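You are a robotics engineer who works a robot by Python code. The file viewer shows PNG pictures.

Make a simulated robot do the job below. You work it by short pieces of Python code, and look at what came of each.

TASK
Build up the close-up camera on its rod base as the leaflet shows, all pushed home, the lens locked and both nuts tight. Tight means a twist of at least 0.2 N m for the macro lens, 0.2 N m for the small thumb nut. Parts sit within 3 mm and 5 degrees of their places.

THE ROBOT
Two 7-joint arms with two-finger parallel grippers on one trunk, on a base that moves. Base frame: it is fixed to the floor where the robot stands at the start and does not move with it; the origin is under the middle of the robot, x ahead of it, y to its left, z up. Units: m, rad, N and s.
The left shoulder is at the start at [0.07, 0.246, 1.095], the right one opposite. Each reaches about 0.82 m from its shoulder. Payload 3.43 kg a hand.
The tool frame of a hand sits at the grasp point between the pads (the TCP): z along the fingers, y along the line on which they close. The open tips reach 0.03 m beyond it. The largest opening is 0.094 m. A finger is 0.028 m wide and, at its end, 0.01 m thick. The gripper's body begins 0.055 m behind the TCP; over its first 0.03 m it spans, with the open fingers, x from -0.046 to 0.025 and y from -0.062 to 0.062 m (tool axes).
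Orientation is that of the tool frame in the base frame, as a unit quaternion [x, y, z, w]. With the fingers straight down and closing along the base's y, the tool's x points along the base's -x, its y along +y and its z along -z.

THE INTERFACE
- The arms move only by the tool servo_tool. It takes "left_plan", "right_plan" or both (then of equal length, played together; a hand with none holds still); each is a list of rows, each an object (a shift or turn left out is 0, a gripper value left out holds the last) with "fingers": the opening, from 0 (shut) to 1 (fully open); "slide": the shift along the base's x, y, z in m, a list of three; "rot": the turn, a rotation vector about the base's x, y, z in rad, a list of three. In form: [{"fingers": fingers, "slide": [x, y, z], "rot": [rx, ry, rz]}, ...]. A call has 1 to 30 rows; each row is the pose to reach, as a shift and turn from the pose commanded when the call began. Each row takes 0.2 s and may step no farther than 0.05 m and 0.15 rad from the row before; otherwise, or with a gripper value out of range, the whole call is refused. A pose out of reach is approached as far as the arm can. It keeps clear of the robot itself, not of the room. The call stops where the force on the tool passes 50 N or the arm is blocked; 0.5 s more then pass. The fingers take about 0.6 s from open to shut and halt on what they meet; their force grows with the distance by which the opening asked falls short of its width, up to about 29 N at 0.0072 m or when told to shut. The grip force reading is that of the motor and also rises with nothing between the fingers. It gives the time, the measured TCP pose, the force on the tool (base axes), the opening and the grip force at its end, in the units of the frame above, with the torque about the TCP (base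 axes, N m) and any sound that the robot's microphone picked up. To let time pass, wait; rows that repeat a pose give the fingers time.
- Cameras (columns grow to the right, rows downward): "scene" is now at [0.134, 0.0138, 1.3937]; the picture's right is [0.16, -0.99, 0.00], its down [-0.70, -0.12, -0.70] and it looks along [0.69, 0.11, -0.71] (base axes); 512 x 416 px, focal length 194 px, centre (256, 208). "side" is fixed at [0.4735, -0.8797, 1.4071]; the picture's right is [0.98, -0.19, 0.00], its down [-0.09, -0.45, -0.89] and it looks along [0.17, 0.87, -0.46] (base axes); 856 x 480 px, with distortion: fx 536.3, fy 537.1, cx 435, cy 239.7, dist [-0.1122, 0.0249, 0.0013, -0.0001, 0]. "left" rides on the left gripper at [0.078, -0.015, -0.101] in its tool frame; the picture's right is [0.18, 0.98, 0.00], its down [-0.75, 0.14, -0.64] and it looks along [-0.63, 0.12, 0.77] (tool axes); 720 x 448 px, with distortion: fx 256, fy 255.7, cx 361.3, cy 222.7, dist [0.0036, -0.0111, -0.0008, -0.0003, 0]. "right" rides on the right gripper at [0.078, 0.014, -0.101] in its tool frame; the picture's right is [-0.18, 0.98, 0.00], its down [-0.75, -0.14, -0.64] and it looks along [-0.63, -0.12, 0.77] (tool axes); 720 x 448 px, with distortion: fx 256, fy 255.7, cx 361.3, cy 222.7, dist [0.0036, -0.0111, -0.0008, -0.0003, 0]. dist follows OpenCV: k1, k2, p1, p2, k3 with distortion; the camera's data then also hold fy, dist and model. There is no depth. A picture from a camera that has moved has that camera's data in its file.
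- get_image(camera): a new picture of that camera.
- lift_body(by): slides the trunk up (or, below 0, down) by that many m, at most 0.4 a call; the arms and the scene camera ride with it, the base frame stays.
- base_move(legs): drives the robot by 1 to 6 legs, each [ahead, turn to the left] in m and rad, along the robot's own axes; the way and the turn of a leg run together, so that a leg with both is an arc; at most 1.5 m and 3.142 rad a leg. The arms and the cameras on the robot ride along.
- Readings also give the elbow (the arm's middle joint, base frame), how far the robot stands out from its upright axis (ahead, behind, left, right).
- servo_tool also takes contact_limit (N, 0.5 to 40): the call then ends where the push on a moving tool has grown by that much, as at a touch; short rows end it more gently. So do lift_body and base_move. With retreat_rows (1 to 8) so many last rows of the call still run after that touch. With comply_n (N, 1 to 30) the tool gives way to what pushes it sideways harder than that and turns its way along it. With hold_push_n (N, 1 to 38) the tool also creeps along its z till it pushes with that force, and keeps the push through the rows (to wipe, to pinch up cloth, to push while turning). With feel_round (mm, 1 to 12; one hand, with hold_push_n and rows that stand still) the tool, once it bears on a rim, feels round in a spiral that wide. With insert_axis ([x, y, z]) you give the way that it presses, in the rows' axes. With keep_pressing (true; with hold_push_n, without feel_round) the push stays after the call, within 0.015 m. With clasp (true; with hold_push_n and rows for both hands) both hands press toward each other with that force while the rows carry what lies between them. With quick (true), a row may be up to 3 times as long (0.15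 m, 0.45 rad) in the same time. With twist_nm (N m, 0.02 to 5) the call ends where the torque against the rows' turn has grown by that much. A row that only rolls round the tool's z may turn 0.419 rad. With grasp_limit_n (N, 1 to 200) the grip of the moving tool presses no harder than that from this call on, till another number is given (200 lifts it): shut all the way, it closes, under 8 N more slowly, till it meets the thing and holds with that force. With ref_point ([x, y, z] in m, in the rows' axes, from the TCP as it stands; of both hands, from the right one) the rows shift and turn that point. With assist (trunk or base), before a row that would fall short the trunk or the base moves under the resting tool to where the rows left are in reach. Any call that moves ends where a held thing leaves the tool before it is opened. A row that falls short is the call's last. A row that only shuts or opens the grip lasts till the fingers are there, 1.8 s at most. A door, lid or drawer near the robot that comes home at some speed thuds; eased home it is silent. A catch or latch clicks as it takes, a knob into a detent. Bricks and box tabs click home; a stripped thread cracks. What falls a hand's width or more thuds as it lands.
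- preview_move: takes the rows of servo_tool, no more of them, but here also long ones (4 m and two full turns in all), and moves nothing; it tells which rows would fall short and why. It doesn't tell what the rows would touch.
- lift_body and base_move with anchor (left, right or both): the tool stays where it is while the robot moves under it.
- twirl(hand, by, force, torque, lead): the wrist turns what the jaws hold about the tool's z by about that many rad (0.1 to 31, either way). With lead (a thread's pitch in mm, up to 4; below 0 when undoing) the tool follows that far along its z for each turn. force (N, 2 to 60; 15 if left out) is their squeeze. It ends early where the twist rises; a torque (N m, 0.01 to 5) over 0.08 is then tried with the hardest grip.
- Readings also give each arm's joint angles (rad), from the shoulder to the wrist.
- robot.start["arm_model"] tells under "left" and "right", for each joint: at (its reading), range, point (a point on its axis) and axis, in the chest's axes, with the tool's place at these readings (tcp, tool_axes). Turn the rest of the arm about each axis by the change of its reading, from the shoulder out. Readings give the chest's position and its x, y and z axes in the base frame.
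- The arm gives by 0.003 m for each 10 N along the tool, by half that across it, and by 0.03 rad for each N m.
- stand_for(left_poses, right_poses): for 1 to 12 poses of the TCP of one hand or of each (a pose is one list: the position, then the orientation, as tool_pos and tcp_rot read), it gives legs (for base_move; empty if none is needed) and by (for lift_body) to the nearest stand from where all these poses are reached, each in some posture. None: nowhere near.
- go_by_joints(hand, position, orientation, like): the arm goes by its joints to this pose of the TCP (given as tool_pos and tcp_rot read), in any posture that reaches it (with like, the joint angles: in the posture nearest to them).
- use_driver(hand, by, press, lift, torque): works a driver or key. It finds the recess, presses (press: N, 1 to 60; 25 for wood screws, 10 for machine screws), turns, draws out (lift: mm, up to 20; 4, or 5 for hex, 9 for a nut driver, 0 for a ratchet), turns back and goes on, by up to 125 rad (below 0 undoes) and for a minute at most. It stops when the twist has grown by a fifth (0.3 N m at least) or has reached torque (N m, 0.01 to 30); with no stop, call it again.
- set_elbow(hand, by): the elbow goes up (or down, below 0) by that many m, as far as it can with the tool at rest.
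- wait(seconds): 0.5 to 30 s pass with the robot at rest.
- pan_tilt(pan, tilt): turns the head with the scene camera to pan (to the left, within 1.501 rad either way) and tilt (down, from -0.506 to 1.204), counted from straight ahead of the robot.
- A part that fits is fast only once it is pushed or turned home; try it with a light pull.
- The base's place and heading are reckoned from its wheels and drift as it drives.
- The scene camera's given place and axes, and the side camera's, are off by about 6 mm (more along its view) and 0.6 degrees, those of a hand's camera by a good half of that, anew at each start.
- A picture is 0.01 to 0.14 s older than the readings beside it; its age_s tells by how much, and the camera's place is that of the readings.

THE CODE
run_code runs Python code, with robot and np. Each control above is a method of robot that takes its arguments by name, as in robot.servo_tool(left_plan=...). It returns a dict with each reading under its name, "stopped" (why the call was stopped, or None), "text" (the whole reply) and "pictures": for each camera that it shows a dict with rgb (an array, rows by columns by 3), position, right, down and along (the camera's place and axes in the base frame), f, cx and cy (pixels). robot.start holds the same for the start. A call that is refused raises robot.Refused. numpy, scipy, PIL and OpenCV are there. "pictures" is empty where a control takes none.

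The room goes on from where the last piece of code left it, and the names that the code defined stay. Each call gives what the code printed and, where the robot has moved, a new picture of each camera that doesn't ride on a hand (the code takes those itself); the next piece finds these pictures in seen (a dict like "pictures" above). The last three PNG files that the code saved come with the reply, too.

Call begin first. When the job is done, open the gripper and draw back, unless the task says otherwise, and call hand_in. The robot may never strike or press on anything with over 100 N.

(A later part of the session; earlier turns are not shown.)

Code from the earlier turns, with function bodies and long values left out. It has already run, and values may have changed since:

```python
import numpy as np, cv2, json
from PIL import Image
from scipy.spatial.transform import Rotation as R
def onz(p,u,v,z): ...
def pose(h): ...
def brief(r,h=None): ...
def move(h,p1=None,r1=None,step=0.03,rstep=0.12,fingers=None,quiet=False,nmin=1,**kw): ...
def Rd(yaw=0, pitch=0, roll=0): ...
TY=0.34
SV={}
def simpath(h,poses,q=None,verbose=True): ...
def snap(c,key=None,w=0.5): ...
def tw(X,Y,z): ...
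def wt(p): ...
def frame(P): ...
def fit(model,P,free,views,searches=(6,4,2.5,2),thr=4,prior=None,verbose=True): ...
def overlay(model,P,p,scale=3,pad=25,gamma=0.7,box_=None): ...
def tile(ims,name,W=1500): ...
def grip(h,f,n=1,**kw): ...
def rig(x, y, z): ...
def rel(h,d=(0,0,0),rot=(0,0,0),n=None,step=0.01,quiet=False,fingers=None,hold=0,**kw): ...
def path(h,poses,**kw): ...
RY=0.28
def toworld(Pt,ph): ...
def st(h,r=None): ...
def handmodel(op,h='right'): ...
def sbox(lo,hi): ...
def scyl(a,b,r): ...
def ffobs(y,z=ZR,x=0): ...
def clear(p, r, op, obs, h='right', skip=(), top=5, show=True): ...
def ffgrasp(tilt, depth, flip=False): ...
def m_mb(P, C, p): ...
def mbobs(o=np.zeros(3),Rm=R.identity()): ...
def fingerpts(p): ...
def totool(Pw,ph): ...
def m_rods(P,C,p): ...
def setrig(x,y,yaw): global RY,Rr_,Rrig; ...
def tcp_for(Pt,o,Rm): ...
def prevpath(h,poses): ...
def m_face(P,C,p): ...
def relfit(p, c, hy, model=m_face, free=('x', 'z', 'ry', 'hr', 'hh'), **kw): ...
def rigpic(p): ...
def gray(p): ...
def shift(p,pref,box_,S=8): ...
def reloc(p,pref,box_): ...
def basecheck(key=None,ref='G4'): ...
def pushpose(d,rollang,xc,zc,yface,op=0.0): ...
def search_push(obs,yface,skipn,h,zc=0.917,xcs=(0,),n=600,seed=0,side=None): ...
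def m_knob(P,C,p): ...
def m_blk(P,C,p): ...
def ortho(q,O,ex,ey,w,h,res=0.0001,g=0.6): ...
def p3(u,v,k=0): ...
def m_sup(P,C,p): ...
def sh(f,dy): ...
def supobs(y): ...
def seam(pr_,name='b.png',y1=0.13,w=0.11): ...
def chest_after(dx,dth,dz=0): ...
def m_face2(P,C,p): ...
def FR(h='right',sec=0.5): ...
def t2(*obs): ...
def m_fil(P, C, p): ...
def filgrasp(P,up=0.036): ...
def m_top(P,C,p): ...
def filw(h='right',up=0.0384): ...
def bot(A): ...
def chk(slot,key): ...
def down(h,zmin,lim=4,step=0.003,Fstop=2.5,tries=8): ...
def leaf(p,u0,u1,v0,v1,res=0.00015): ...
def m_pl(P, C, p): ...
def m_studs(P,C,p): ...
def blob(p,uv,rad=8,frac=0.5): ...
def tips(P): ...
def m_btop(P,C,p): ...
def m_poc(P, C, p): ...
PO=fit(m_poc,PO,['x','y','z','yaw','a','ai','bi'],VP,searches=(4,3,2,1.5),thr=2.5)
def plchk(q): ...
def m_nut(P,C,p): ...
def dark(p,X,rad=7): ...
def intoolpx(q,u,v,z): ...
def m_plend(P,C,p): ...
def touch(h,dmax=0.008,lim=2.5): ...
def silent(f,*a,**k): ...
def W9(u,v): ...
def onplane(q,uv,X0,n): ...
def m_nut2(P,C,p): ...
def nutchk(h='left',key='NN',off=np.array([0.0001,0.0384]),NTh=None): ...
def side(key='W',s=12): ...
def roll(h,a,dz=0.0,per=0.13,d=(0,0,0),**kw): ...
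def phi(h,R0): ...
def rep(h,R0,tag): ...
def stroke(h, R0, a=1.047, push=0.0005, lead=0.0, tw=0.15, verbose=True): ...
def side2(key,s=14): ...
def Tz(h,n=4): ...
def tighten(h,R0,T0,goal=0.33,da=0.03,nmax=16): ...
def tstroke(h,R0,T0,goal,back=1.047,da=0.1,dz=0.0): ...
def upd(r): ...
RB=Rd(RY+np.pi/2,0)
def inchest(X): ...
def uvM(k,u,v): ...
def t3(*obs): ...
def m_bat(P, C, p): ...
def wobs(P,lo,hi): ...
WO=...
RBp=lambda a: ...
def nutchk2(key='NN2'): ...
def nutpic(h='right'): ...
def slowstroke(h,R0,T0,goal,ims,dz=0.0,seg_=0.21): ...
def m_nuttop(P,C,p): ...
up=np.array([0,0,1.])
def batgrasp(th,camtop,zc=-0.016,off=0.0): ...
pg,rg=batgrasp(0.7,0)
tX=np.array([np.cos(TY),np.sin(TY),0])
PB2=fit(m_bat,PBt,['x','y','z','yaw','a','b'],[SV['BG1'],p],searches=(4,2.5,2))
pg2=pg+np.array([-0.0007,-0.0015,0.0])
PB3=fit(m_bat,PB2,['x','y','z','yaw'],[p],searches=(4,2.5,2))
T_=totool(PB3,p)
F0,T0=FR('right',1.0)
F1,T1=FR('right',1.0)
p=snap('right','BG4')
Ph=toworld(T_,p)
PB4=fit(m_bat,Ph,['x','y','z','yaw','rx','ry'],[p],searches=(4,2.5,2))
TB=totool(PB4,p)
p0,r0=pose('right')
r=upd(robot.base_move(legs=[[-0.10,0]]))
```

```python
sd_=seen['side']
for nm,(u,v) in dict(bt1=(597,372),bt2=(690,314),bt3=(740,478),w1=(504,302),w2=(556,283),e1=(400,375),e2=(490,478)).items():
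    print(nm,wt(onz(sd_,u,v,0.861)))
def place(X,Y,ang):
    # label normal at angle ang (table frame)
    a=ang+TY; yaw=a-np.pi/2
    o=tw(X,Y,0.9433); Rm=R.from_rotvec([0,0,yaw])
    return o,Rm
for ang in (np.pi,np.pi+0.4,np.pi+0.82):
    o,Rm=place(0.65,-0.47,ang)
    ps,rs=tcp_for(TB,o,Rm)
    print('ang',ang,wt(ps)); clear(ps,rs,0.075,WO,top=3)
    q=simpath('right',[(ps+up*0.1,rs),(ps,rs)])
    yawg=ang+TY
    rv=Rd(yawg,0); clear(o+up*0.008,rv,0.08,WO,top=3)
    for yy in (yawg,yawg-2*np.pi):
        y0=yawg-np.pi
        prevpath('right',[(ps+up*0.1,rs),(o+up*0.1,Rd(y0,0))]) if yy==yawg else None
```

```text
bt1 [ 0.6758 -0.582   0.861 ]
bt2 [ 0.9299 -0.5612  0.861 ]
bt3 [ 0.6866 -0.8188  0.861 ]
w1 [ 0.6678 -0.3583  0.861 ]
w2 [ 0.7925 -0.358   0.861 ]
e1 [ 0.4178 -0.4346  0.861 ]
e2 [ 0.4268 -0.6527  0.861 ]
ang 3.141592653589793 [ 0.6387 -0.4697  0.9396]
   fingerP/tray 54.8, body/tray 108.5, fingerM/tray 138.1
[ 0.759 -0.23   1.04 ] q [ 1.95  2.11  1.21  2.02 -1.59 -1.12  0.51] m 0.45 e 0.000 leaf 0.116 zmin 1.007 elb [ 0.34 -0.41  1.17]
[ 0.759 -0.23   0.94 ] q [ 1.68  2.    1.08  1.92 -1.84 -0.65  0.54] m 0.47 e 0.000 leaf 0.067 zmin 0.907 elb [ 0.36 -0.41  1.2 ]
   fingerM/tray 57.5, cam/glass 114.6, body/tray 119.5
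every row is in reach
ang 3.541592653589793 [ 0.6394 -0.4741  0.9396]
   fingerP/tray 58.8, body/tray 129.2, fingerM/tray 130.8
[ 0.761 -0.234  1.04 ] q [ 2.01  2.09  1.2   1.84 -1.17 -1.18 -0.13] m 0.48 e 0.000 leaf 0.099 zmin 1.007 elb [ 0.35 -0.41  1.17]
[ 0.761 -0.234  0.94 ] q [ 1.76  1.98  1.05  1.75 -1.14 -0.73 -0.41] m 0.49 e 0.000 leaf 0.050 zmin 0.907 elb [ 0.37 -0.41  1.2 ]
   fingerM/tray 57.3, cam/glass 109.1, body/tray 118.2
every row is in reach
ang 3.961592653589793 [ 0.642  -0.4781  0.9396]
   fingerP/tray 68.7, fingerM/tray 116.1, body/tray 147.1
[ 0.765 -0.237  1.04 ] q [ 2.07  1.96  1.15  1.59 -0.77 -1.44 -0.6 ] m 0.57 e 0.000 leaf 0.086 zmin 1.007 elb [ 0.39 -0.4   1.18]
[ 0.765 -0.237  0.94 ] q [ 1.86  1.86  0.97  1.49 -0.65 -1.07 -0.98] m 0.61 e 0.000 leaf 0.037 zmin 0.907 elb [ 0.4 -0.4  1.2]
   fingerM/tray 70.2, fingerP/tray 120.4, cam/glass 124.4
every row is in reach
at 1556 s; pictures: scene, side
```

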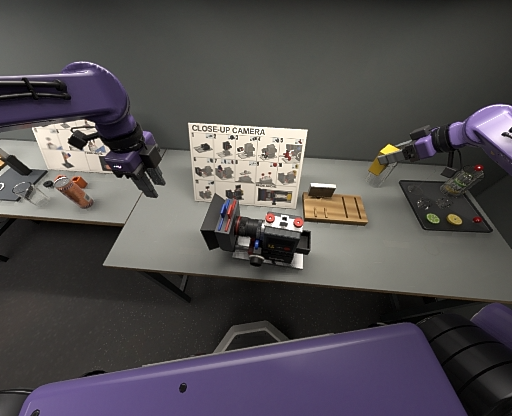

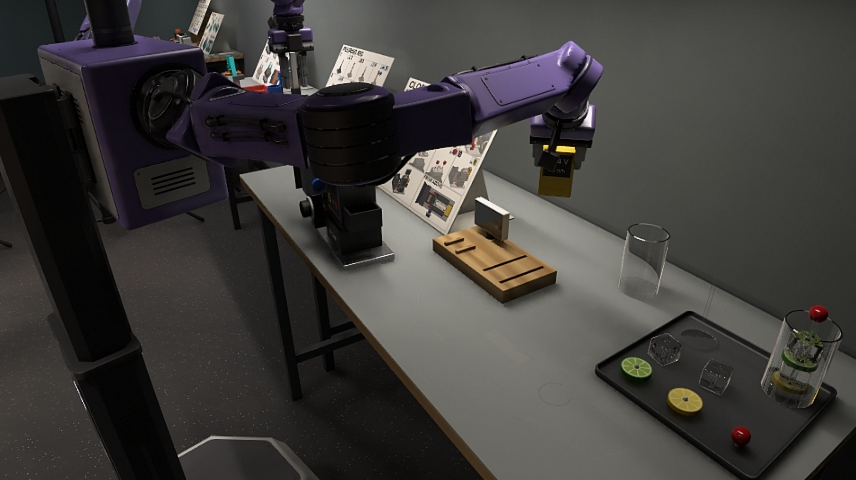

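```python
for ang,sg in ((np.pi,1),(np.pi+0.82,-1)):
    o,Rm=place(0.62,-0.46,ang); ps,rs=tcp_for(TB,o,Rm); y0=ang+TY-np.pi
    L=[(ps+up*0.1,rs),(ps,rs),(ps+up*0.1,rs)]+[(o+up*0.1,Rd(y0+sg*k*np.pi/2,0)) for k in (0,1,2)]+[(o+up*0.01,Rd(y0+sg*np.pi,0)),(o+up*0.2,Rd(y0+sg*np.pi,0))]
    yend=y0+sg*np.pi
    for k in (1,2,3): L.append((o+up*0.2,Rd(yend+(RY+np.pi/2-yend)*k/3,0)))
    L+=[(rig(0,-0.067,1.15),RB),(rig(0,-0.067,1.03),RB)]
    print(ang); simpath('right',L)
print([j['range'] for j in robot.start['arm_model']['right']['joints']] if 'joints' in robot.start['arm_model']['right'] else robot.start['arm_model']['right'].keys())
```

```text
3.141592653589793
[ 0.727 -0.23   1.04 ] q [ 1.9   2.21  1.25  2.13 -1.6  -1.12  0.53] m 0.35 e 0.000 leaf 0.142 zmin 1.007 elb [ 0.31 -0.42  1.17]
[ 0.727 -0.23   0.94 ] q [ 1.6   2.08  1.12  2.03 -1.9  -0.64  0.59] m 0.37 e 0.000 leaf 0.093 zmin 0.907 elb [ 0.34 -0.42  1.21]
[ 0.727 -0.23   1.04 ] q [ 1.47  2.17  1.5   2.13 -1.57 -0.87  0.53] m 0.38 e 0.000 leaf 0.142 zmin 1.007 elb [ 0.32 -0.42  1.24]
[ 0.738 -0.227  1.043] q [ 1.38  1.72  1.75  1.7  -0.94 -1.9   0.83] m 0.44 e 0.000 leaf 0.140 zmin 1.013 elb [ 0.44 -0.38  1.24]
[ 0.738 -0.227  1.043] q [ 1.57  1.72  1.59  1.7  -0.94 -1.93 -0.72] m 0.82 e 0.000 leaf 0.103 zmin 1.013 elb [ 0.44 -0.38  1.23]
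[ 0.738 -0.227  1.043] q [ 1.68  1.72  1.49  1.7  -0.95 -1.95 -2.28] m 0.72 e 0.000 leaf 0.112 zmin 1.013 elb [ 0.44 -0.38  1.22]
[ 0.738 -0.227  0.953] q [ 1.62  1.69  1.29  1.66 -1.12 -1.6  -2.44] m 0.56 e 0.000 leaf 0.068 zmin 0.923 elb [ 0.45 -0.38  1.22]
[ 0.738 -0.227  1.143] q [ 1.79  1.66  1.66  1.64 -0.66 -2.4  -2.01] m 0.46 e 0.000 leaf 0.161 zmin 1.113 elb [ 0.45 -0.37  1.23]
[ 0.738 -0.227  1.143] q [ 1.75  1.66  1.69  1.64 -0.66 -2.4  -1.47] m 0.46 e 0.000 leaf 0.157 zmin 1.113 elb [ 0.45 -0.37  1.23]
[ 0.738 -0.227  1.143] q [ 1.73  1.66  1.71  1.64 -0.66 -2.39 -0.92] m 0.47 e 0.000 leaf 0.152 zmin 1.113 elb [ 0.45 -0.37  1.23]
[ 0.738 -0.227  1.143] q [ 1.72  1.66  1.72  1.64 -0.66 -2.39 -0.38] m 0.47 e 0.000 leaf 0.151 zmin 1.113 elb [ 0.45 -0.37  1.23]
[0.516 0.078 1.15 ] q [ 1.88  1.09  1.61  2.24 -0.51 -2.15  0.66] m 0.27 e 0.000 leaf 0.243 zmin 1.120 elb [ 0.55 -0.25  1.28]
[0.516 0.078 1.03 ] q [ 1.71  1.12  1.4   2.31 -0.99 -1.81  0.49] m 0.20 e 0.000 leaf 0.185 zmin 1.000 elb [ 0.55 -0.25  1.24]
3.961592653589793
[ 0.733 -0.237  1.04 ] q [ 2.04  2.07  1.2   1.72 -0.8  -1.46 -0.56] m 0.49 e 0.000 leaf 0.112 zmin 1.007 elb [ 0.36 -0.41  1.17]
[ 0.733 -0.237  0.94 ] q [ 1.81  1.98  1.03  1.63 -0.73 -1.06 -0.94] m 0.50 e 0.000 leaf 0.063 zmin 0.907 elb [ 0.37 -0.41  1.19]
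[ 0.733 -0.237  1.04 ] q [ 1.62  2.02  1.42  1.72 -0.67 -1.27 -0.71] m 0.54 e 0.000 leaf 0.112 zmin 1.007 elb [ 0.36 -0.41  1.22]
[ 0.738 -0.227  1.043] q [ 1.44  1.72  1.7   1.7  -0.94 -1.91  0.02] m 0.59 e 0.000 leaf 0.109 zmin 1.013 elb [ 0.44 -0.38  1.23]
[ 0.738 -0.227  1.043] q [ 1.47  1.72  1.67  1.7  -0.94 -1.91  1.59] m 0.82 e 0.000 leaf 0.110 zmin 1.013 elb [ 0.44 -0.38  1.23]
[ 0.738 -0.227  1.043] q [ 0.43  1.86  2.5   1.7  -0.85 -1.62  3.  ] m 0.00 e 0.000 leaf 0.109 zmin 1.013 elb [ 0.44 -0.37  1.3 ]
[ 0.738 -0.227  0.953] q [ 0.45  1.73  2.33  1.66 -1.04 -1.43  2.95] m 0.03 e 0.000 leaf 0.065 zmin 0.923 elb [ 0.46 -0.37  1.26]
[ 0.738 -0.227  1.143] q [-0.1   2.56  2.57  1.64 -0.1  -1.31  2.46] m 0.00 e 0.037 leaf 0.158 zmin 1.113 elb [ 0.43 -0.25  1.46]
[ 0.738 -0.227  1.143] q [-0.12  2.57  2.56  1.64 -0.08 -1.31  1.17] m 0.00 e 0.004 leaf 0.153 zmin 1.113 elb [ 0.43 -0.25  1.46]
[ 0.738 -0.227  1.143] q [-0.11  2.57  2.56  1.64 -0.08 -1.31 -0.11] m 0.00 e 0.002 leaf 0.179 zmin 1.113 elb [ 0.43 -0.25  1.46]
[ 0.738 -0.227  1.143] q [-0.11  2.57  2.56  1.64 -0.09 -1.31 -1.39] m 0.00 e 0.002 leaf 0.151 zmin 1.113 elb [ 0.43 -0.25  1.46]
[0.516 0.078 1.15 ] q [ 1.68  1.08  1.82  2.24 -0.48 -2.28  0.76] m 0.00 e 0.069 leaf 0.243 zmin 1.120 elb [ 0.56 -0.24  1.25]
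[0.516 0.078 1.03 ] q [ 1.59  1.13  1.52  2.31 -0.99 -1.87  0.52] m 0.20 e 0.000 leaf 0.185 zmin 1.000 elb [ 0.55 -0.26  1.23]
dict_keys(['at', 'range', 'point', 'axis', 'slides', 'tcp', 'tool_axes'])
at 1556 s; pictures: none, as the robot has not moved
```

```python
o,Rm=place(0.62,-0.46,np.pi); ps,rs=tcp_for(TB,o,Rm)
print((rs*rg.inv()).as_rotvec())
path('right',[(ps+up*0.16,rs),(ps+up*0.03,rs)],step=0.02,rstep=0.08)
p=snap('right','BG5')
PB5=fit(m_bat,toworld(TB,p),['x','y','z','yaw','rx','ry'],[p],searches=(4,2.5,2))
print(frame(PB5)[1].as_matrix().round(3),wt(frame(PB5)[0]))
Image.fromarray(overlay(m_bat,PB5,p,scale=2,box_=(0,0,720,448))).save('a.png'); st('right'); print(FR('right',1))
```

```text
[-0.0084  0.008  -0.81  ]
t=1560.3 stop=None
  right p=[0.7277, -0.2313, 0.9696] q=[-0.163, 0.927, 0.06, 0.333] F=[-0.8, 0.2, -2.2] T=[-0.01, 0.06, -0.01] op=0.0556 g=29.3 j=[2.203, 2.337, 0.932, 2.077, -1.784, -1.124, 0.426]
  >> right joints allow a turn about the tool's z of: [2.618, -3.491]
   elbow [0.3, -0.392, 1.1045] rig [ 0.1184 -0.4228  0.9696]
n [50] mad 0.05 x=0.7392(0.2) y=-0.2272(0.2) z=0.9722(0.1) yaw=0.0065(8.2) rx=0.0011(4.3) ry=-0.0017(2.8)
[[-0.341 -0.94  -0.004]
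 [ 0.94  -0.341 -0.003]
 [ 0.001 -0.005  1.   ]] [ 0.6211 -0.4608  0.9722]
 right rig [ 0.1183 -0.4227  0.9694] z [ 0.635  0.047 -0.771] x [-0.769 -0.053 -0.637] F [-0.  -0.4 -2.8] T [0.01 0.01 0.01] op 0.0556
(array([-0.2472, -0.1374, -2.6   ]), array([-0.0124, -0.0069, -0.01  ]))
at 1562 s; pictures: scene, side, a.png
```

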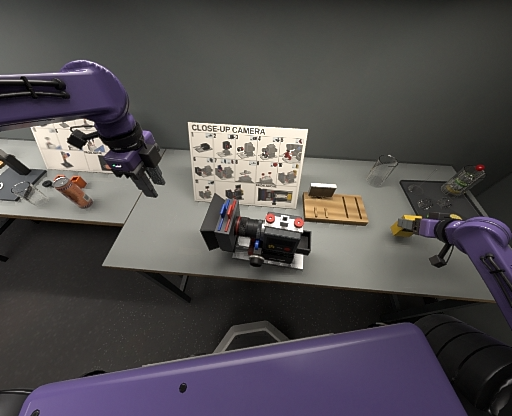

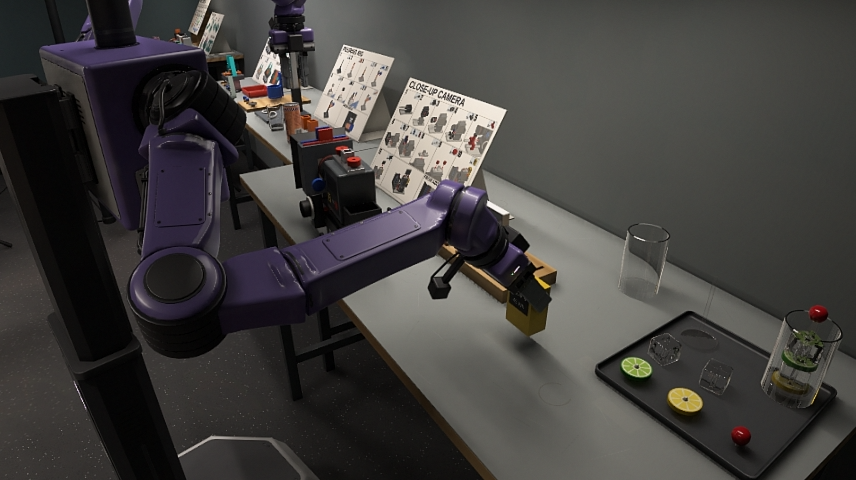

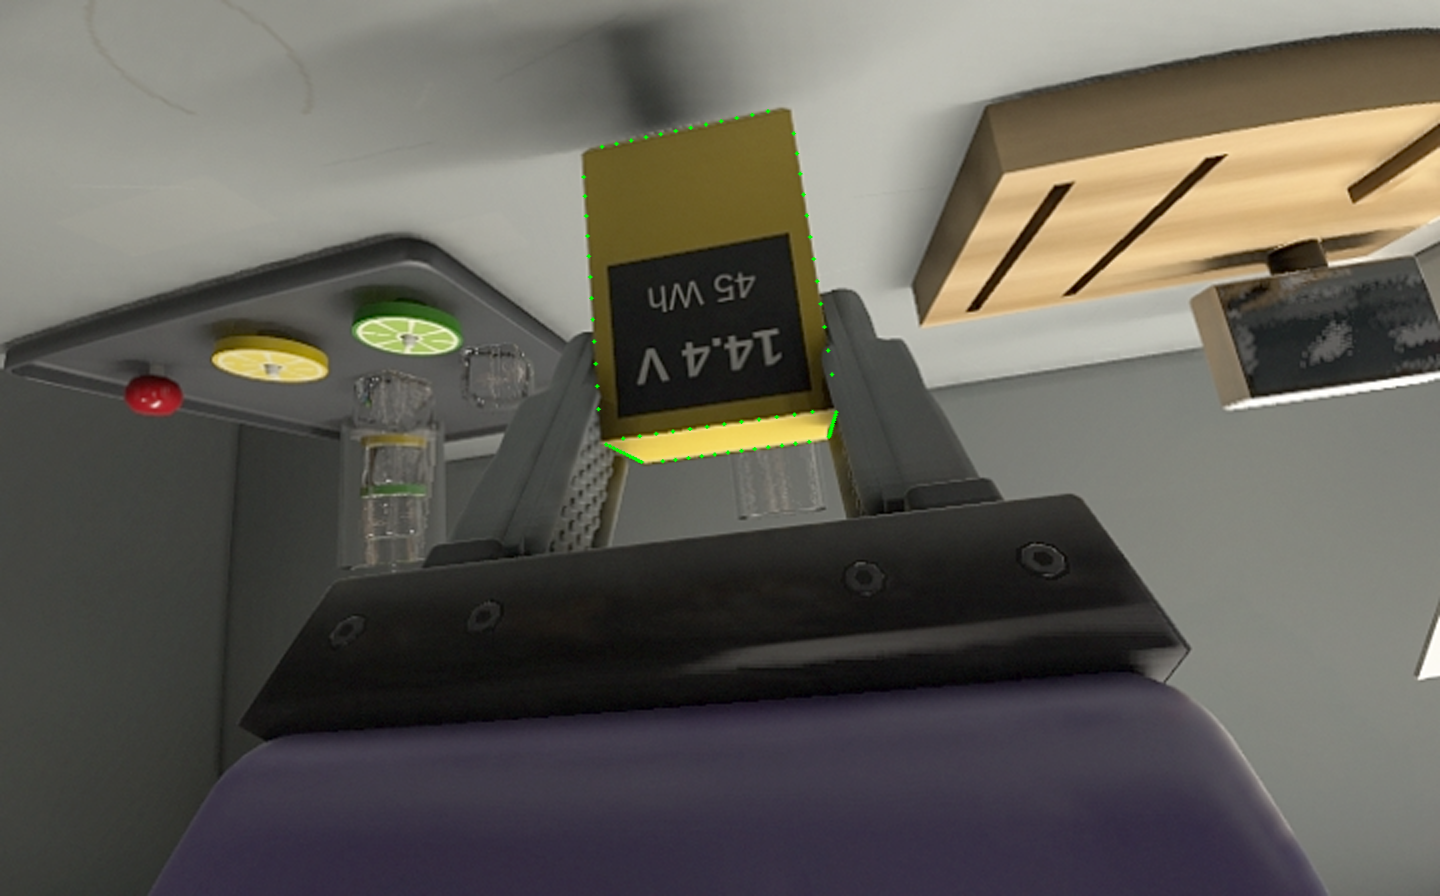

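```python
rel('right',[0,0,-0.02],step=0.003,contact_limit=3)
for k in range(3):
    p_,F=touch('right',0.015,lim=3)
    if F[2]>-0.8: break
print(FR('right',1)); st('right')
```

```text
t=1563.6 stop=None
  right p=[0.7289, -0.2311, 0.9502] q=[-0.164, 0.927, 0.06, 0.333] F=[0.1, -0.2, -2.6] T=[-0.02, 0.02, 0.03] op=0.0556 g=28.9 j=[2.208, 2.342, 0.88, 2.051, -1.827, -1.066, 0.405]
  >> right joints allow a turn about the tool's z of: [2.618, -3.491]
   rig [ 0.1196 -0.4229  0.9502] Frig [ 0.  -0.2 -2.6]
t=1568.7 stop=stopped in row 23 (right hand): the force on the tool changed by as much as was asked; the commanded pose now lies on the row's line, as far along as the tool got
  right p=[0.7275, -0.2305, 0.9393] q=[-0.163, 0.927, 0.059, 0.333] F=[0.6, 0.2, -1.8] T=[0.0, 0.0, 0.02] op=0.0556 g=29.2 j=[2.208, 2.344, 0.853, 2.04, -1.85, -1.037, 0.396]
  >> right joints allow a turn about the tool's z of: [2.618, -3.665] | stopped in row 23 (right hand): the force on the tool changed by as much as was asked; the commanded pose now lies on the row's line, as far along as the tool got
   rig [ 0.1185 -0.422   0.9393] Frig [ 0.6  0.  -1.8]
  touch [ 0.1185 -0.4221  0.9393] [-0.2 -0.1 -1.3] [-0.01  0.    0.  ] True
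t=1570.8 stop=stopped in row 5 (right hand): the force on the tool changed by as much as was asked; the commanded pose now lies on the row's line, as far along as the tool got
  right p=[0.7273, -0.2304, 0.9391] q=[-0.162, 0.927, 0.057, 0.334] F=[0.1, 0.2, -1.1] T=[-0.01, 0.02, 0.06] op=0.0556 g=29.1 j=[2.206, 2.346, 0.852, 2.042, -1.859, -1.031, 0.398]
  >> right joints allow a turn about the tool's z of: [2.618, -3.665] | stopped in row 5 (right hand): the force on the tool changed by as much as was asked; the commanded pose now lies on the row's line, as far along as the tool got
   rig [ 0.1183 -0.4218  0.9391] Frig [ 0.2  0.2 -1.1]
  touch [ 0.1184 -0.4219  0.9391] [ 0.2  0.3 -1.6] [0.01 0.03 0.01] True
t=1572.7 stop=stopped in row 5 (right hand): the force on the tool changed by as much as was asked; the commanded pose now lies on the row's line, as far along as the tool got
  right p=[0.7272, -0.2307, 0.9391] q=[-0.162, 0.926, 0.057, 0.335] F=[0.6, 0.4, -1.8] T=[0.01, -0.02, 0.01] op=0.0556 g=29.0 j=[2.204, 2.346, 0.853, 2.042, -1.859, -1.03, 0.396]
  >> right joints allow a turn about the tool's z of: [2.618, -3.665] | stopped in row 5 (right hand): the force on the tool changed by as much as was asked; the commanded pose now lies on the row's line, as far along as the tool got
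   rig [ 0.1181 -0.4221  0.9391] Frig [ 0.7  0.2 -1.8]
  touch [ 0.1183 -0.4221  0.9391] [-0.8 -0.5 -1.4] [0.01 0.03 0.01] True
(array([-0.1374,  0.2472, -1.5   ]), array([-0.0247,  0.0591,  0.    ]))
 right rig [ 0.1184 -0.4222  0.9391] z [ 0.636  0.041 -0.77 ] x [-0.769 -0.053 -0.637] F [-0.1  0.2 -1.5] T [-0.02  0.06  0.  ] op 0.0556
at 1574 s; pictures: scene, side
```

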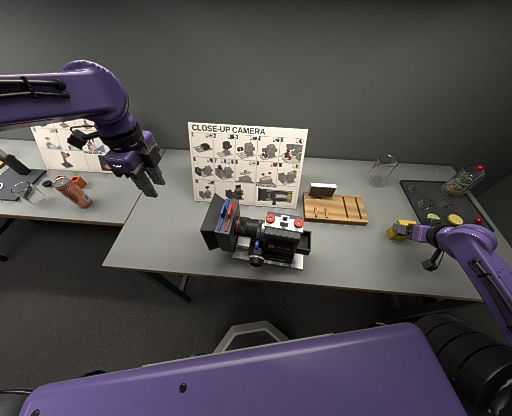

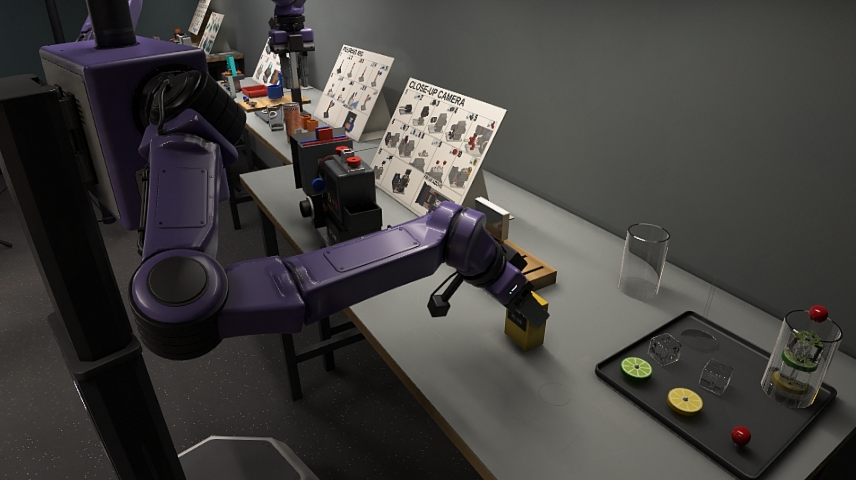

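```python
rel('right',[0,0,-0.0005],n=1,quiet=True); print(FR('right'))
r=grip('right',0.060/0.094); r=grip('right',0.078/0.094); brief(r,'right')
p=snap('right','BG6')
PB6=fit(m_bat,toworld(TB,p),['x','y','z','yaw','rx','ry'],[p],searches=(4,2.5,2))
print(frame(PB6)[1].as_matrix().round(3),wt(frame(PB6)[0]))
a=overlay(m_bat,PB6,p,scale=2,box_=(200,0,520,300))
p0,r0=pose('right')
o=frame(PB6)[0]; yb=np.arctan2(*frame(PB6)[1].apply([0,1,0])[[1,0]])%(2*np.pi); print('label angle',yb)
r=move('right',p0+up*0.06,r0,contact_limit=3,step=0.005)
if not r['stopped']:
    path('right',[(p0+up*0.12,r0),(o+up*0.12,Rd(yb-np.pi,0)),(o+up*0.12,Rd(yb-np.pi/2,0)),(o+up*0.12,Rd(yb,0)),(o+up*0.06,Rd(yb,0))])
    p=snap('right','BG7')
    b=overlay(m_bat,PB6,p,scale=2,box_=(0,0,720,448)); tile([a,b],'a.png',2100)
```

```text
(array([-0.2198, -0.0413,  0.    ]), array([-0.0412,  0.0014,  0.    ]))
t=1576.7 stop=None
  right p=[0.7278, -0.2316, 0.9388] q=[-0.164, 0.926, 0.058, 0.336] F=[0.5, 0.2, -0.7] T=[-0.01, -0.02, 0.01] op=0.0776 g=0.1 j=[2.208, 2.344, 0.846, 2.039, -1.864, -1.023, 0.394]
  >> right joints allow a turn about the tool's z of: [2.618, -3.665]
n [81] mad 0.06 x=0.7390(0.2) y=-0.2263(0.1) z=0.9421(0.1) yaw=0.0047(5.2) rx=-0.0001(2.5) ry=-0.0013(2.5)
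[[-0.339 -0.941 -0.009]
 [ 0.941 -0.339 -0.001]
 [-0.002 -0.009  1.   ]] [ 0.6212 -0.4598  0.9421]
label angle 3.4871945357652945
t=1580.1 stop=None
  right p=[0.7276, -0.2313, 0.998] q=[-0.164, 0.926, 0.058, 0.336] F=[0.9, 0.2, 0.2] T=[0.0, 0.02, -0.04] op=0.0776 g=0.1 j=[2.161, 2.314, 1.023, 2.112, -1.719, -1.178, 0.463]
  >> right joints allow a turn about the tool's z of: [2.618, -3.491]
t=1590.8 stop=None
  right p=[0.7387, -0.2256, 1.0013] q=[0.985, 0.174, 0.002, -0.002] F=[0.0, 0.0, 0.0] T=[0.02, -0.01, -0.01] op=0.0776 g=0.0 j=[2.11, 1.752, 1.018, 1.695, -1.059, -1.89, -2.332]
  >> right joints allow a turn about the tool's z of: [5.236, -0.698]
   elbow [0.4358, -0.3784, 1.2] rig [ 0.1306 -0.4203  1.0013]
at 1591 s; pictures: scene, side
```

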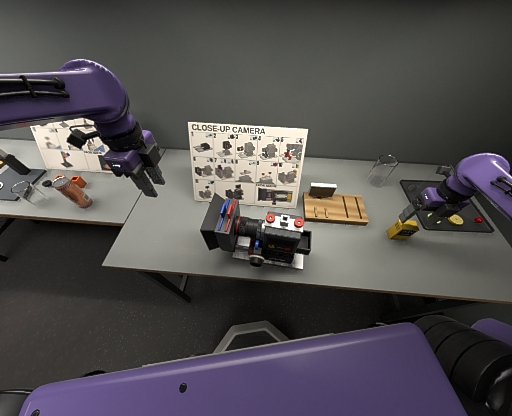

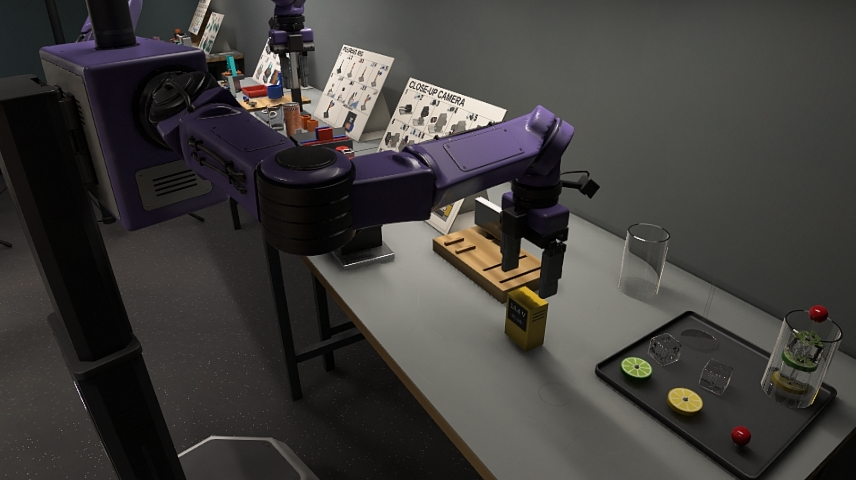

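```python
p=SV['BG7']
Pv=dict(PB2); Pv.update(x=o[0],y=o[1],z=0.9425,yaw=yb-np.pi/2,rx=0,ry=0)
Pv=fit(m_bat,Pv,['x','y','z','yaw','a','b','h'],[p,SV['BG6']],searches=(5,4,2.5,2))
Pv1=fit(m_bat,Pv,['x','y','yaw'],[p],searches=(4,2.5,2))
Image.fromarray(overlay(m_bat,Pv,p,scale=2,box_=(0,0,720,448))).save('a.png')
```

```text
n [40, 82] mad 0.23 x=0.7359(0.3) y=-0.2268(0.1) z=0.9428(0.1) yaw=1.9264(3.9) a=0.0263(0.2) b=0.0189(0.4) h=0.0752(0.5)
n [42] mad 0.25 x=0.7359(0.1) y=-0.2264(0.1) yaw=1.9267(8.6)
at 1591 s; pictures: a.png
```

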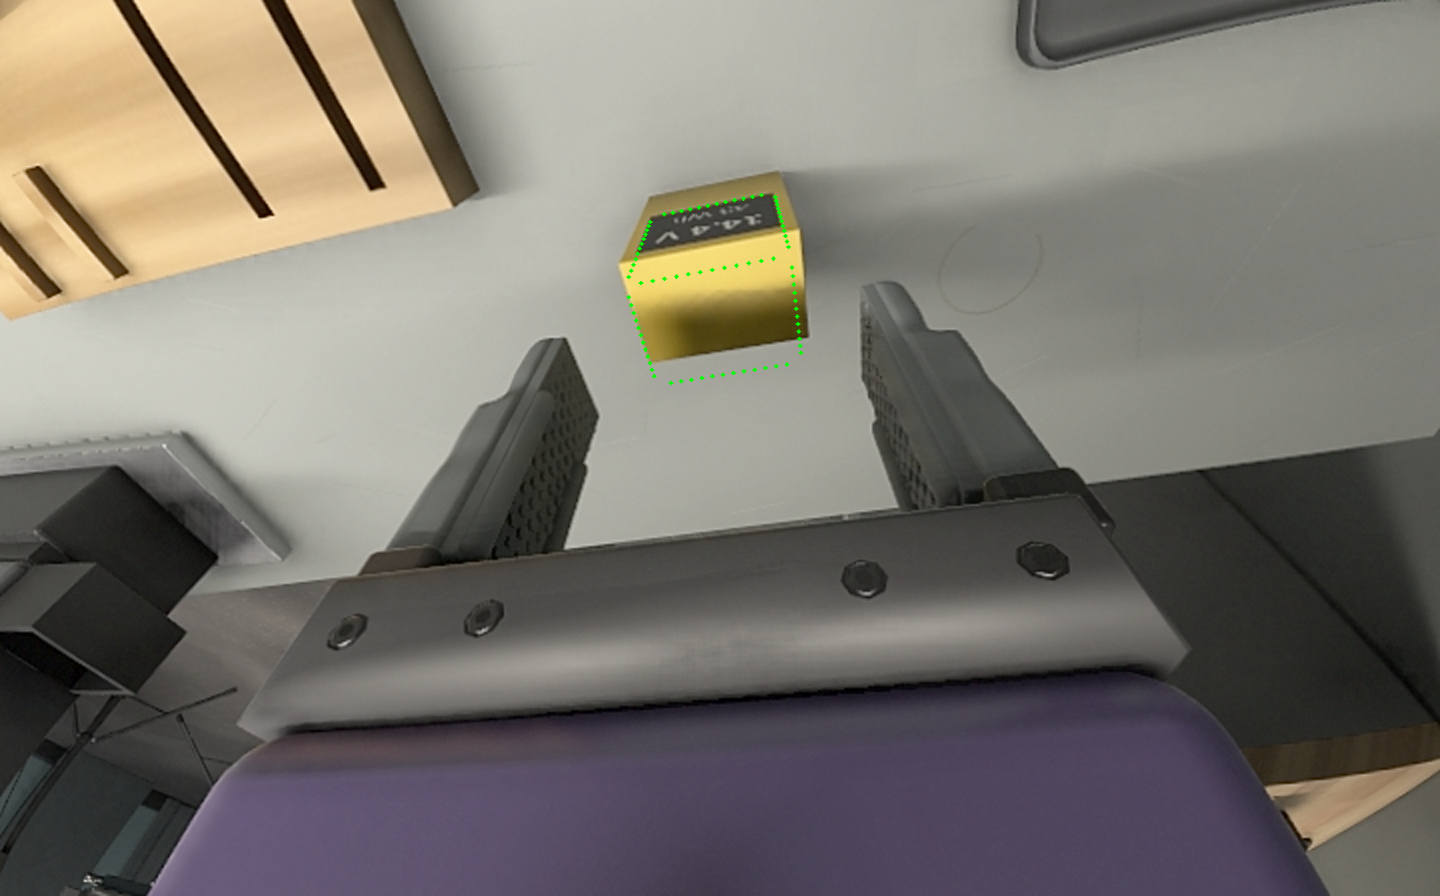

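```python
p=SV['BG7']
for (u,v) in ((620,263),(801,229),(808,337),(652,362)):
    print(wt(onz(p,u/2-0.25,v/2-0.25,0.9425)))
for (u,v) in ((650,197),(780,171)):
    print(wt(onz(p,u/2-0.25,v/2-0.25,0.861)))
Pv=dict(PB2); Pv.update(x=o[0]+0.005,y=o[1]+0.002,z=0.9435,yaw=yb-np.pi/2,rx=0,ry=0,a=0.028,b=0.018,h=0.08)
Pv=fit(m_bat,Pv,['x','y','z','yaw'],[p],searches=(6,4,2.5,2))
a=overlay(m_bat,Pv,p,scale=3,box_=(250,40,470,240))
move('right',o+up*0.03+tX*0.003,Rd(yb,0),contact_limit=3,step=0.005)
p2=snap('right','BG8')
Pv2=fit(m_bat,Pv,['x','y','z','yaw'],[p2],searches=(6,4,2.5,2))
Pv3=fit(m_bat,Pv,['x','y','z','yaw','a','b','h'],[p,p2],searches=(4,2.5,2))
b=overlay(m_bat,Pv2,p2,scale=3,box_=(250,40,470,260)); tile([a,b],'a.png')
```

```text
[ 0.6437 -0.4332  0.9425]
[ 0.6444 -0.489   0.9425]
[ 0.6088 -0.4887  0.9425]
[ 0.6081 -0.434   0.9425]
[ 0.6428 -0.4326  0.861 ]
[ 0.6434 -0.489   0.861 ]
n [84] mad 0.01 x=0.7436(0.1) y=-0.2257(0.1) z=0.9414(0.3) yaw=1.9262(3.8)
t=1593.0 stop=None
  right p=[0.7413, -0.2265, 0.9732] q=[0.985, 0.17, -0.002, 0.003] F=[0.5, 0.2, -0.7] T=[0.0, 0.03, 0.02] op=0.0776 g=0.3 j=[2.086, 1.721, 0.948, 1.662, -1.11, -1.773, -2.381]
  >> right joints allow a turn about the tool's z of: [5.411, -0.524]
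n [84] mad 0.24 x=0.7437(0.1) y=-0.2257(0.1) z=0.9418(0.2) yaw=1.9224(3.7)
n [84, 84] mad 0.05 x=0.7440(0.4) y=-0.2256(0.1) z=0.9423(0.7) yaw=1.9253(2.6) a=0.0279(0.1) b=0.0178(0.1) h=0.0794(0.6)
at 1594 s; pictures: scene, side, a.png
```

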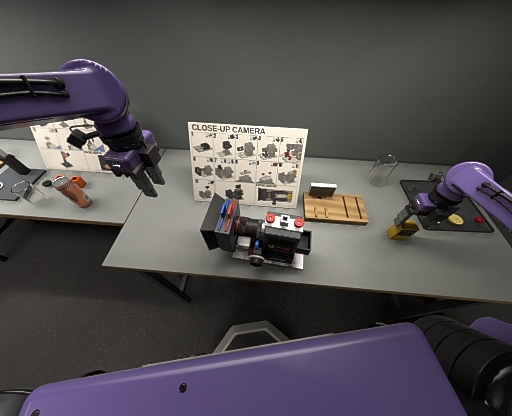

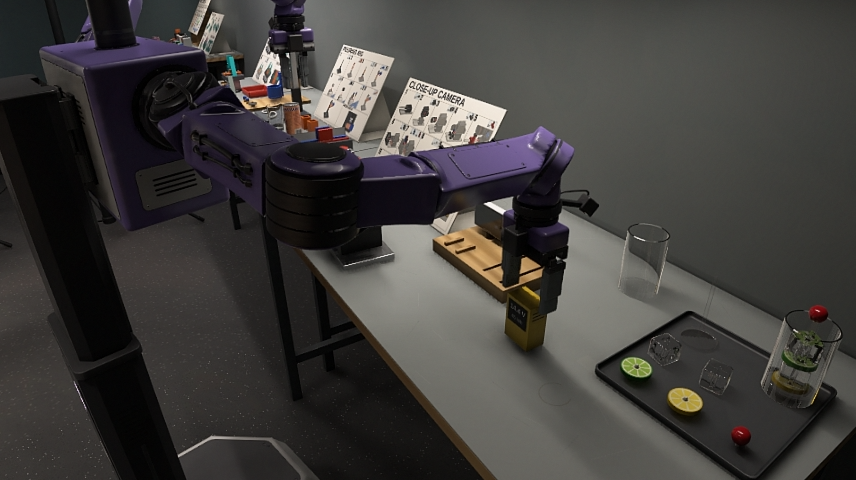

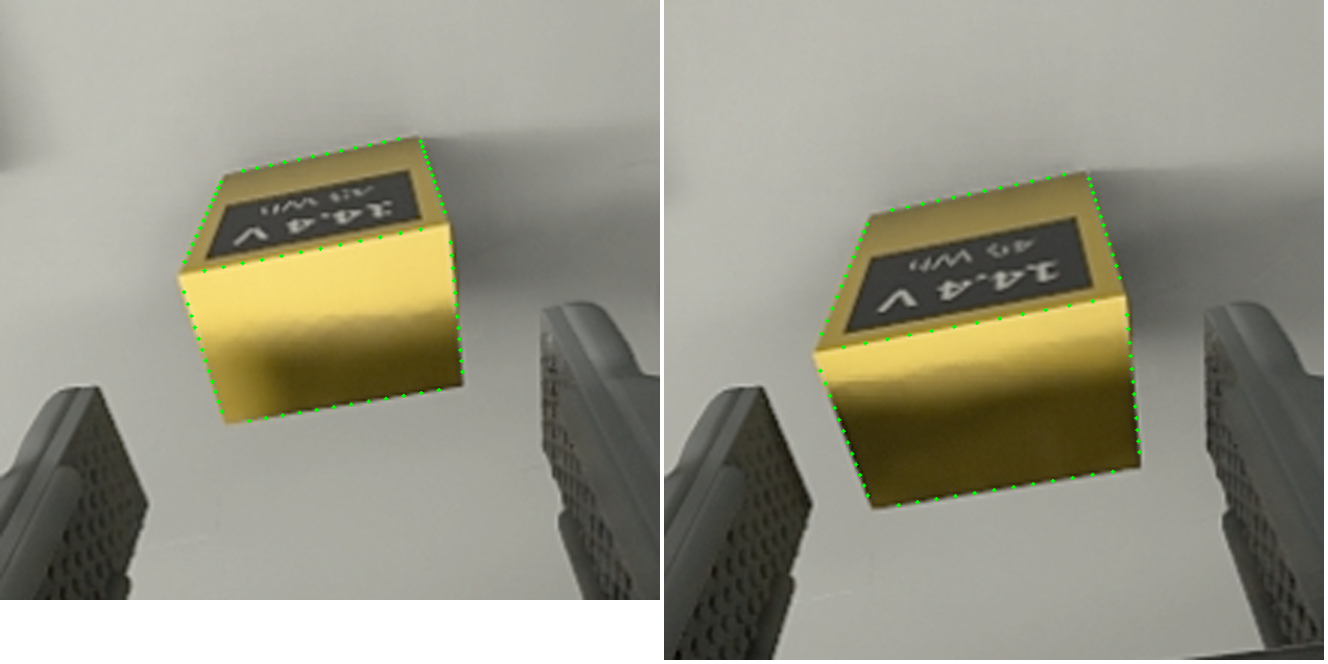

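```python
yb2=1.9245+np.pi/2; ob2=np.array([0.7435,-0.2257,0.9418])
r=move('right',ob2+up*0.0095,Rd(yb2,0),contact_limit=3,step=0.003)
p=snap('right','BG9')
Pv4=fit(m_bat,Pv2,['x','y','z','yaw'],[p],searches=(4,2.5,2))
T_=totool(Pv4,p); print(T_['x'],T_['y'],T_['z'],T_['R0'].as_matrix().round(3))
if not r['stopped'] and abs(T_['y'])<0.002:
    r=grip('right',0.062/0.094); r=grip('right',0); brief(r,'right'); print(FR('right'))
    rel('right',[0,0,0.03],step=0.005)
    p=snap('right','BG10')
    Pw=toworld(T_,p); Pw['held']=True
    Pv5=fit(m_bat,Pw,['x','y','z','yaw','rx','ry'],[p],searches=(4,2.5,2))
    TB2=totool(Pv5,p); print(TB2['x'],TB2['y'],TB2['z'],TB2['R0'].as_matrix().round(3))
    Image.fromarray(overlay(m_bat,Pv5,p,scale=4,box_=(250,60,470,290))).save('a.png')
```

```text
t=1595.6 stop=None
  right p=[0.743, -0.2269, 0.9509] q=[0.984, 0.176, 0.001, -0.003] F=[-0.2, -0.4, -0.7] T=[0.02, -0.02, -0.02] op=0.0776 g=0.0 j=[2.068, 1.703, 0.897, 1.637, -1.14, -1.669, -2.443]
  >> right joints allow a turn about the tool's z of: [5.411, -0.524]
n [77] mad 0.23 x=0.7420(0.1) y=-0.2258(0.1) z=0.9430(0.2) yaw=1.9203(3.9)
-0.0007113786956788331 -0.001262283710846965 0.007906223570466378 [[ 0.003 -1.     0.001]
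 [-1.    -0.003 -0.003]
 [ 0.003 -0.001 -1.   ]]
t=1598.0 stop=None
  right p=[0.7452, -0.2258, 0.9507] q=[0.984, 0.176, 0.001, -0.003] F=[0.3, 1.0, 1.2] T=[-0.02, 0.01, 0.02] op=0.0554 g=29.0 j=[2.066, 1.702, 0.895, 1.637, -1.14, -1.667, -2.442]
  >> right joints allow a turn about the tool's z of: [5.411, -0.524]
(array([-0.2751,  1.2224,  0.3   ]), array([-0.0371, -0.0206,  0.01  ]))
t=1600.2 stop=None
  right p=[0.7452, -0.226, 0.981] q=[0.984, 0.176, 0.001, -0.004] F=[0.1, -0.1, -1.9] T=[-0.03, 0.0, 0.01] op=0.0554 g=29.4 j=[2.094, 1.724, 0.963, 1.66, -1.091, -1.796, -2.388]
  >> right joints allow a turn about the tool's z of: [5.411, -0.524]
   rig [ 0.1367 -0.4225  0.981 ] Frig [ 0.1 -0.1 -1.9]
n [40] mad 0.08 x=0.7425(0.2) y=-0.2237(0.3) z=0.9731(0.3) yaw=0.0066(7.3) rx=-0.0021(10.2) ry=0.0053(4.2)
-0.0018999227647892468 -0.0030787495183184762 0.007858248677529973 [[-0.004 -1.     0.006]
 [-1.     0.004 -0.004]
 [ 0.004 -0.007 -1.   ]]
at 1601 s; pictures: scene, side, a.png
```

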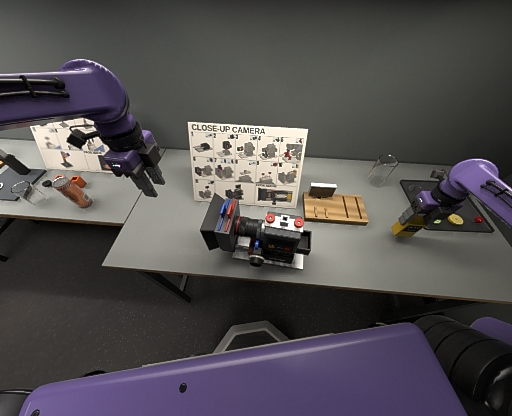

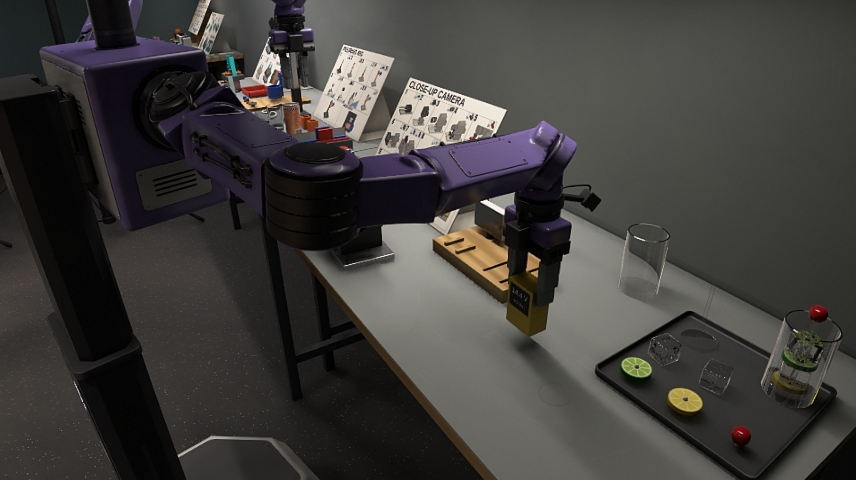

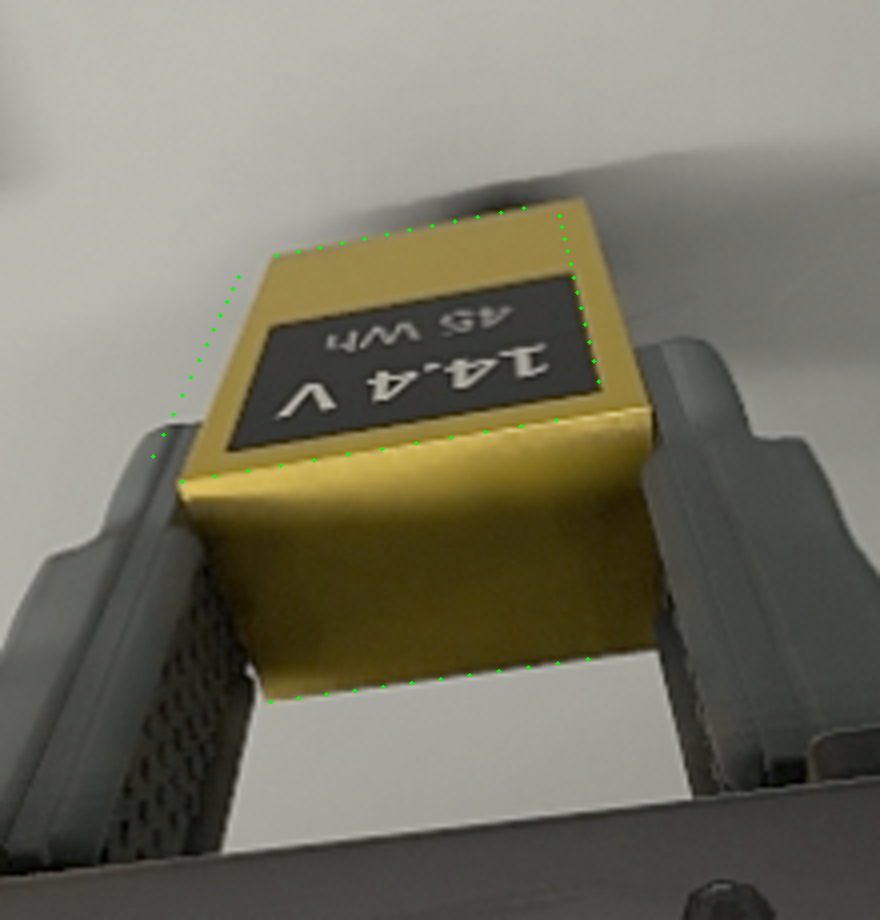

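```python
p=SV['BG10']
T0_=dict(TB2); T0_['y']=0.0
Pw=toworld(T0_,p)
Pv5=fit(m_bat,Pw,['x','y','z','yaw','rx','ry'],[p],searches=(2.5,2,1.5))
TB2=totool(Pv5,p); print(TB2['x'],TB2['y'],TB2['z'],TB2['R0'].as_matrix().round(3))
a=overlay(m_bat,Pv5,p,scale=3,box_=(250,60,470,290))
p0,r0=pose('right')
path('right',[(p0+up*0.16,r0),(rig(0.05,-0.30,1.15),Rd((yb2+RY+np.pi/2)/2,0)),(rig(0.0,-0.16,1.15),RB),(rig(0.0,-0.135,1.11),RB)],step=0.02)
p=snap('right','PK1')
b=overlay(m_poc,PO,p,scale=2,box_=(0,0,720,448)); Image.fromarray(b).save('b.png'); Image.fromarray(a).save('a.png')
```

```text
n [53] mad 0.10 x=0.7440(0.2) y=-0.2283(0.2) z=0.9729(0.3) yaw=-0.0007(4.6) rx=-0.0011(4.9) ry=-0.0009(2.5)
-0.0020405729541308443 0.0017564111595964906 0.008084140567377026 [[-0.003 -1.     0.006]
 [-1.     0.003 -0.005]
 [ 0.005 -0.006 -1.   ]]
t=1608.6 stop=None
  right p=[0.5342, 0.0146, 1.1108] q=[0.797, -0.604, 0.002, -0.003] F=[1.1, 0.2, -2.9] T=[-0.01, 0.0, -0.02] op=0.0554 g=28.5 j=[1.96, 1.384, 1.44, 2.381, -0.634, -2.087, 0.452]
  >> right joints allow a turn about the tool's z of: [2.618, -3.491]
   elbow [0.5112, -0.3177, 1.2545] rig [-0.0002 -0.1332  1.1108]
at 1609 s; pictures: scene, side, b.png, a.png
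```

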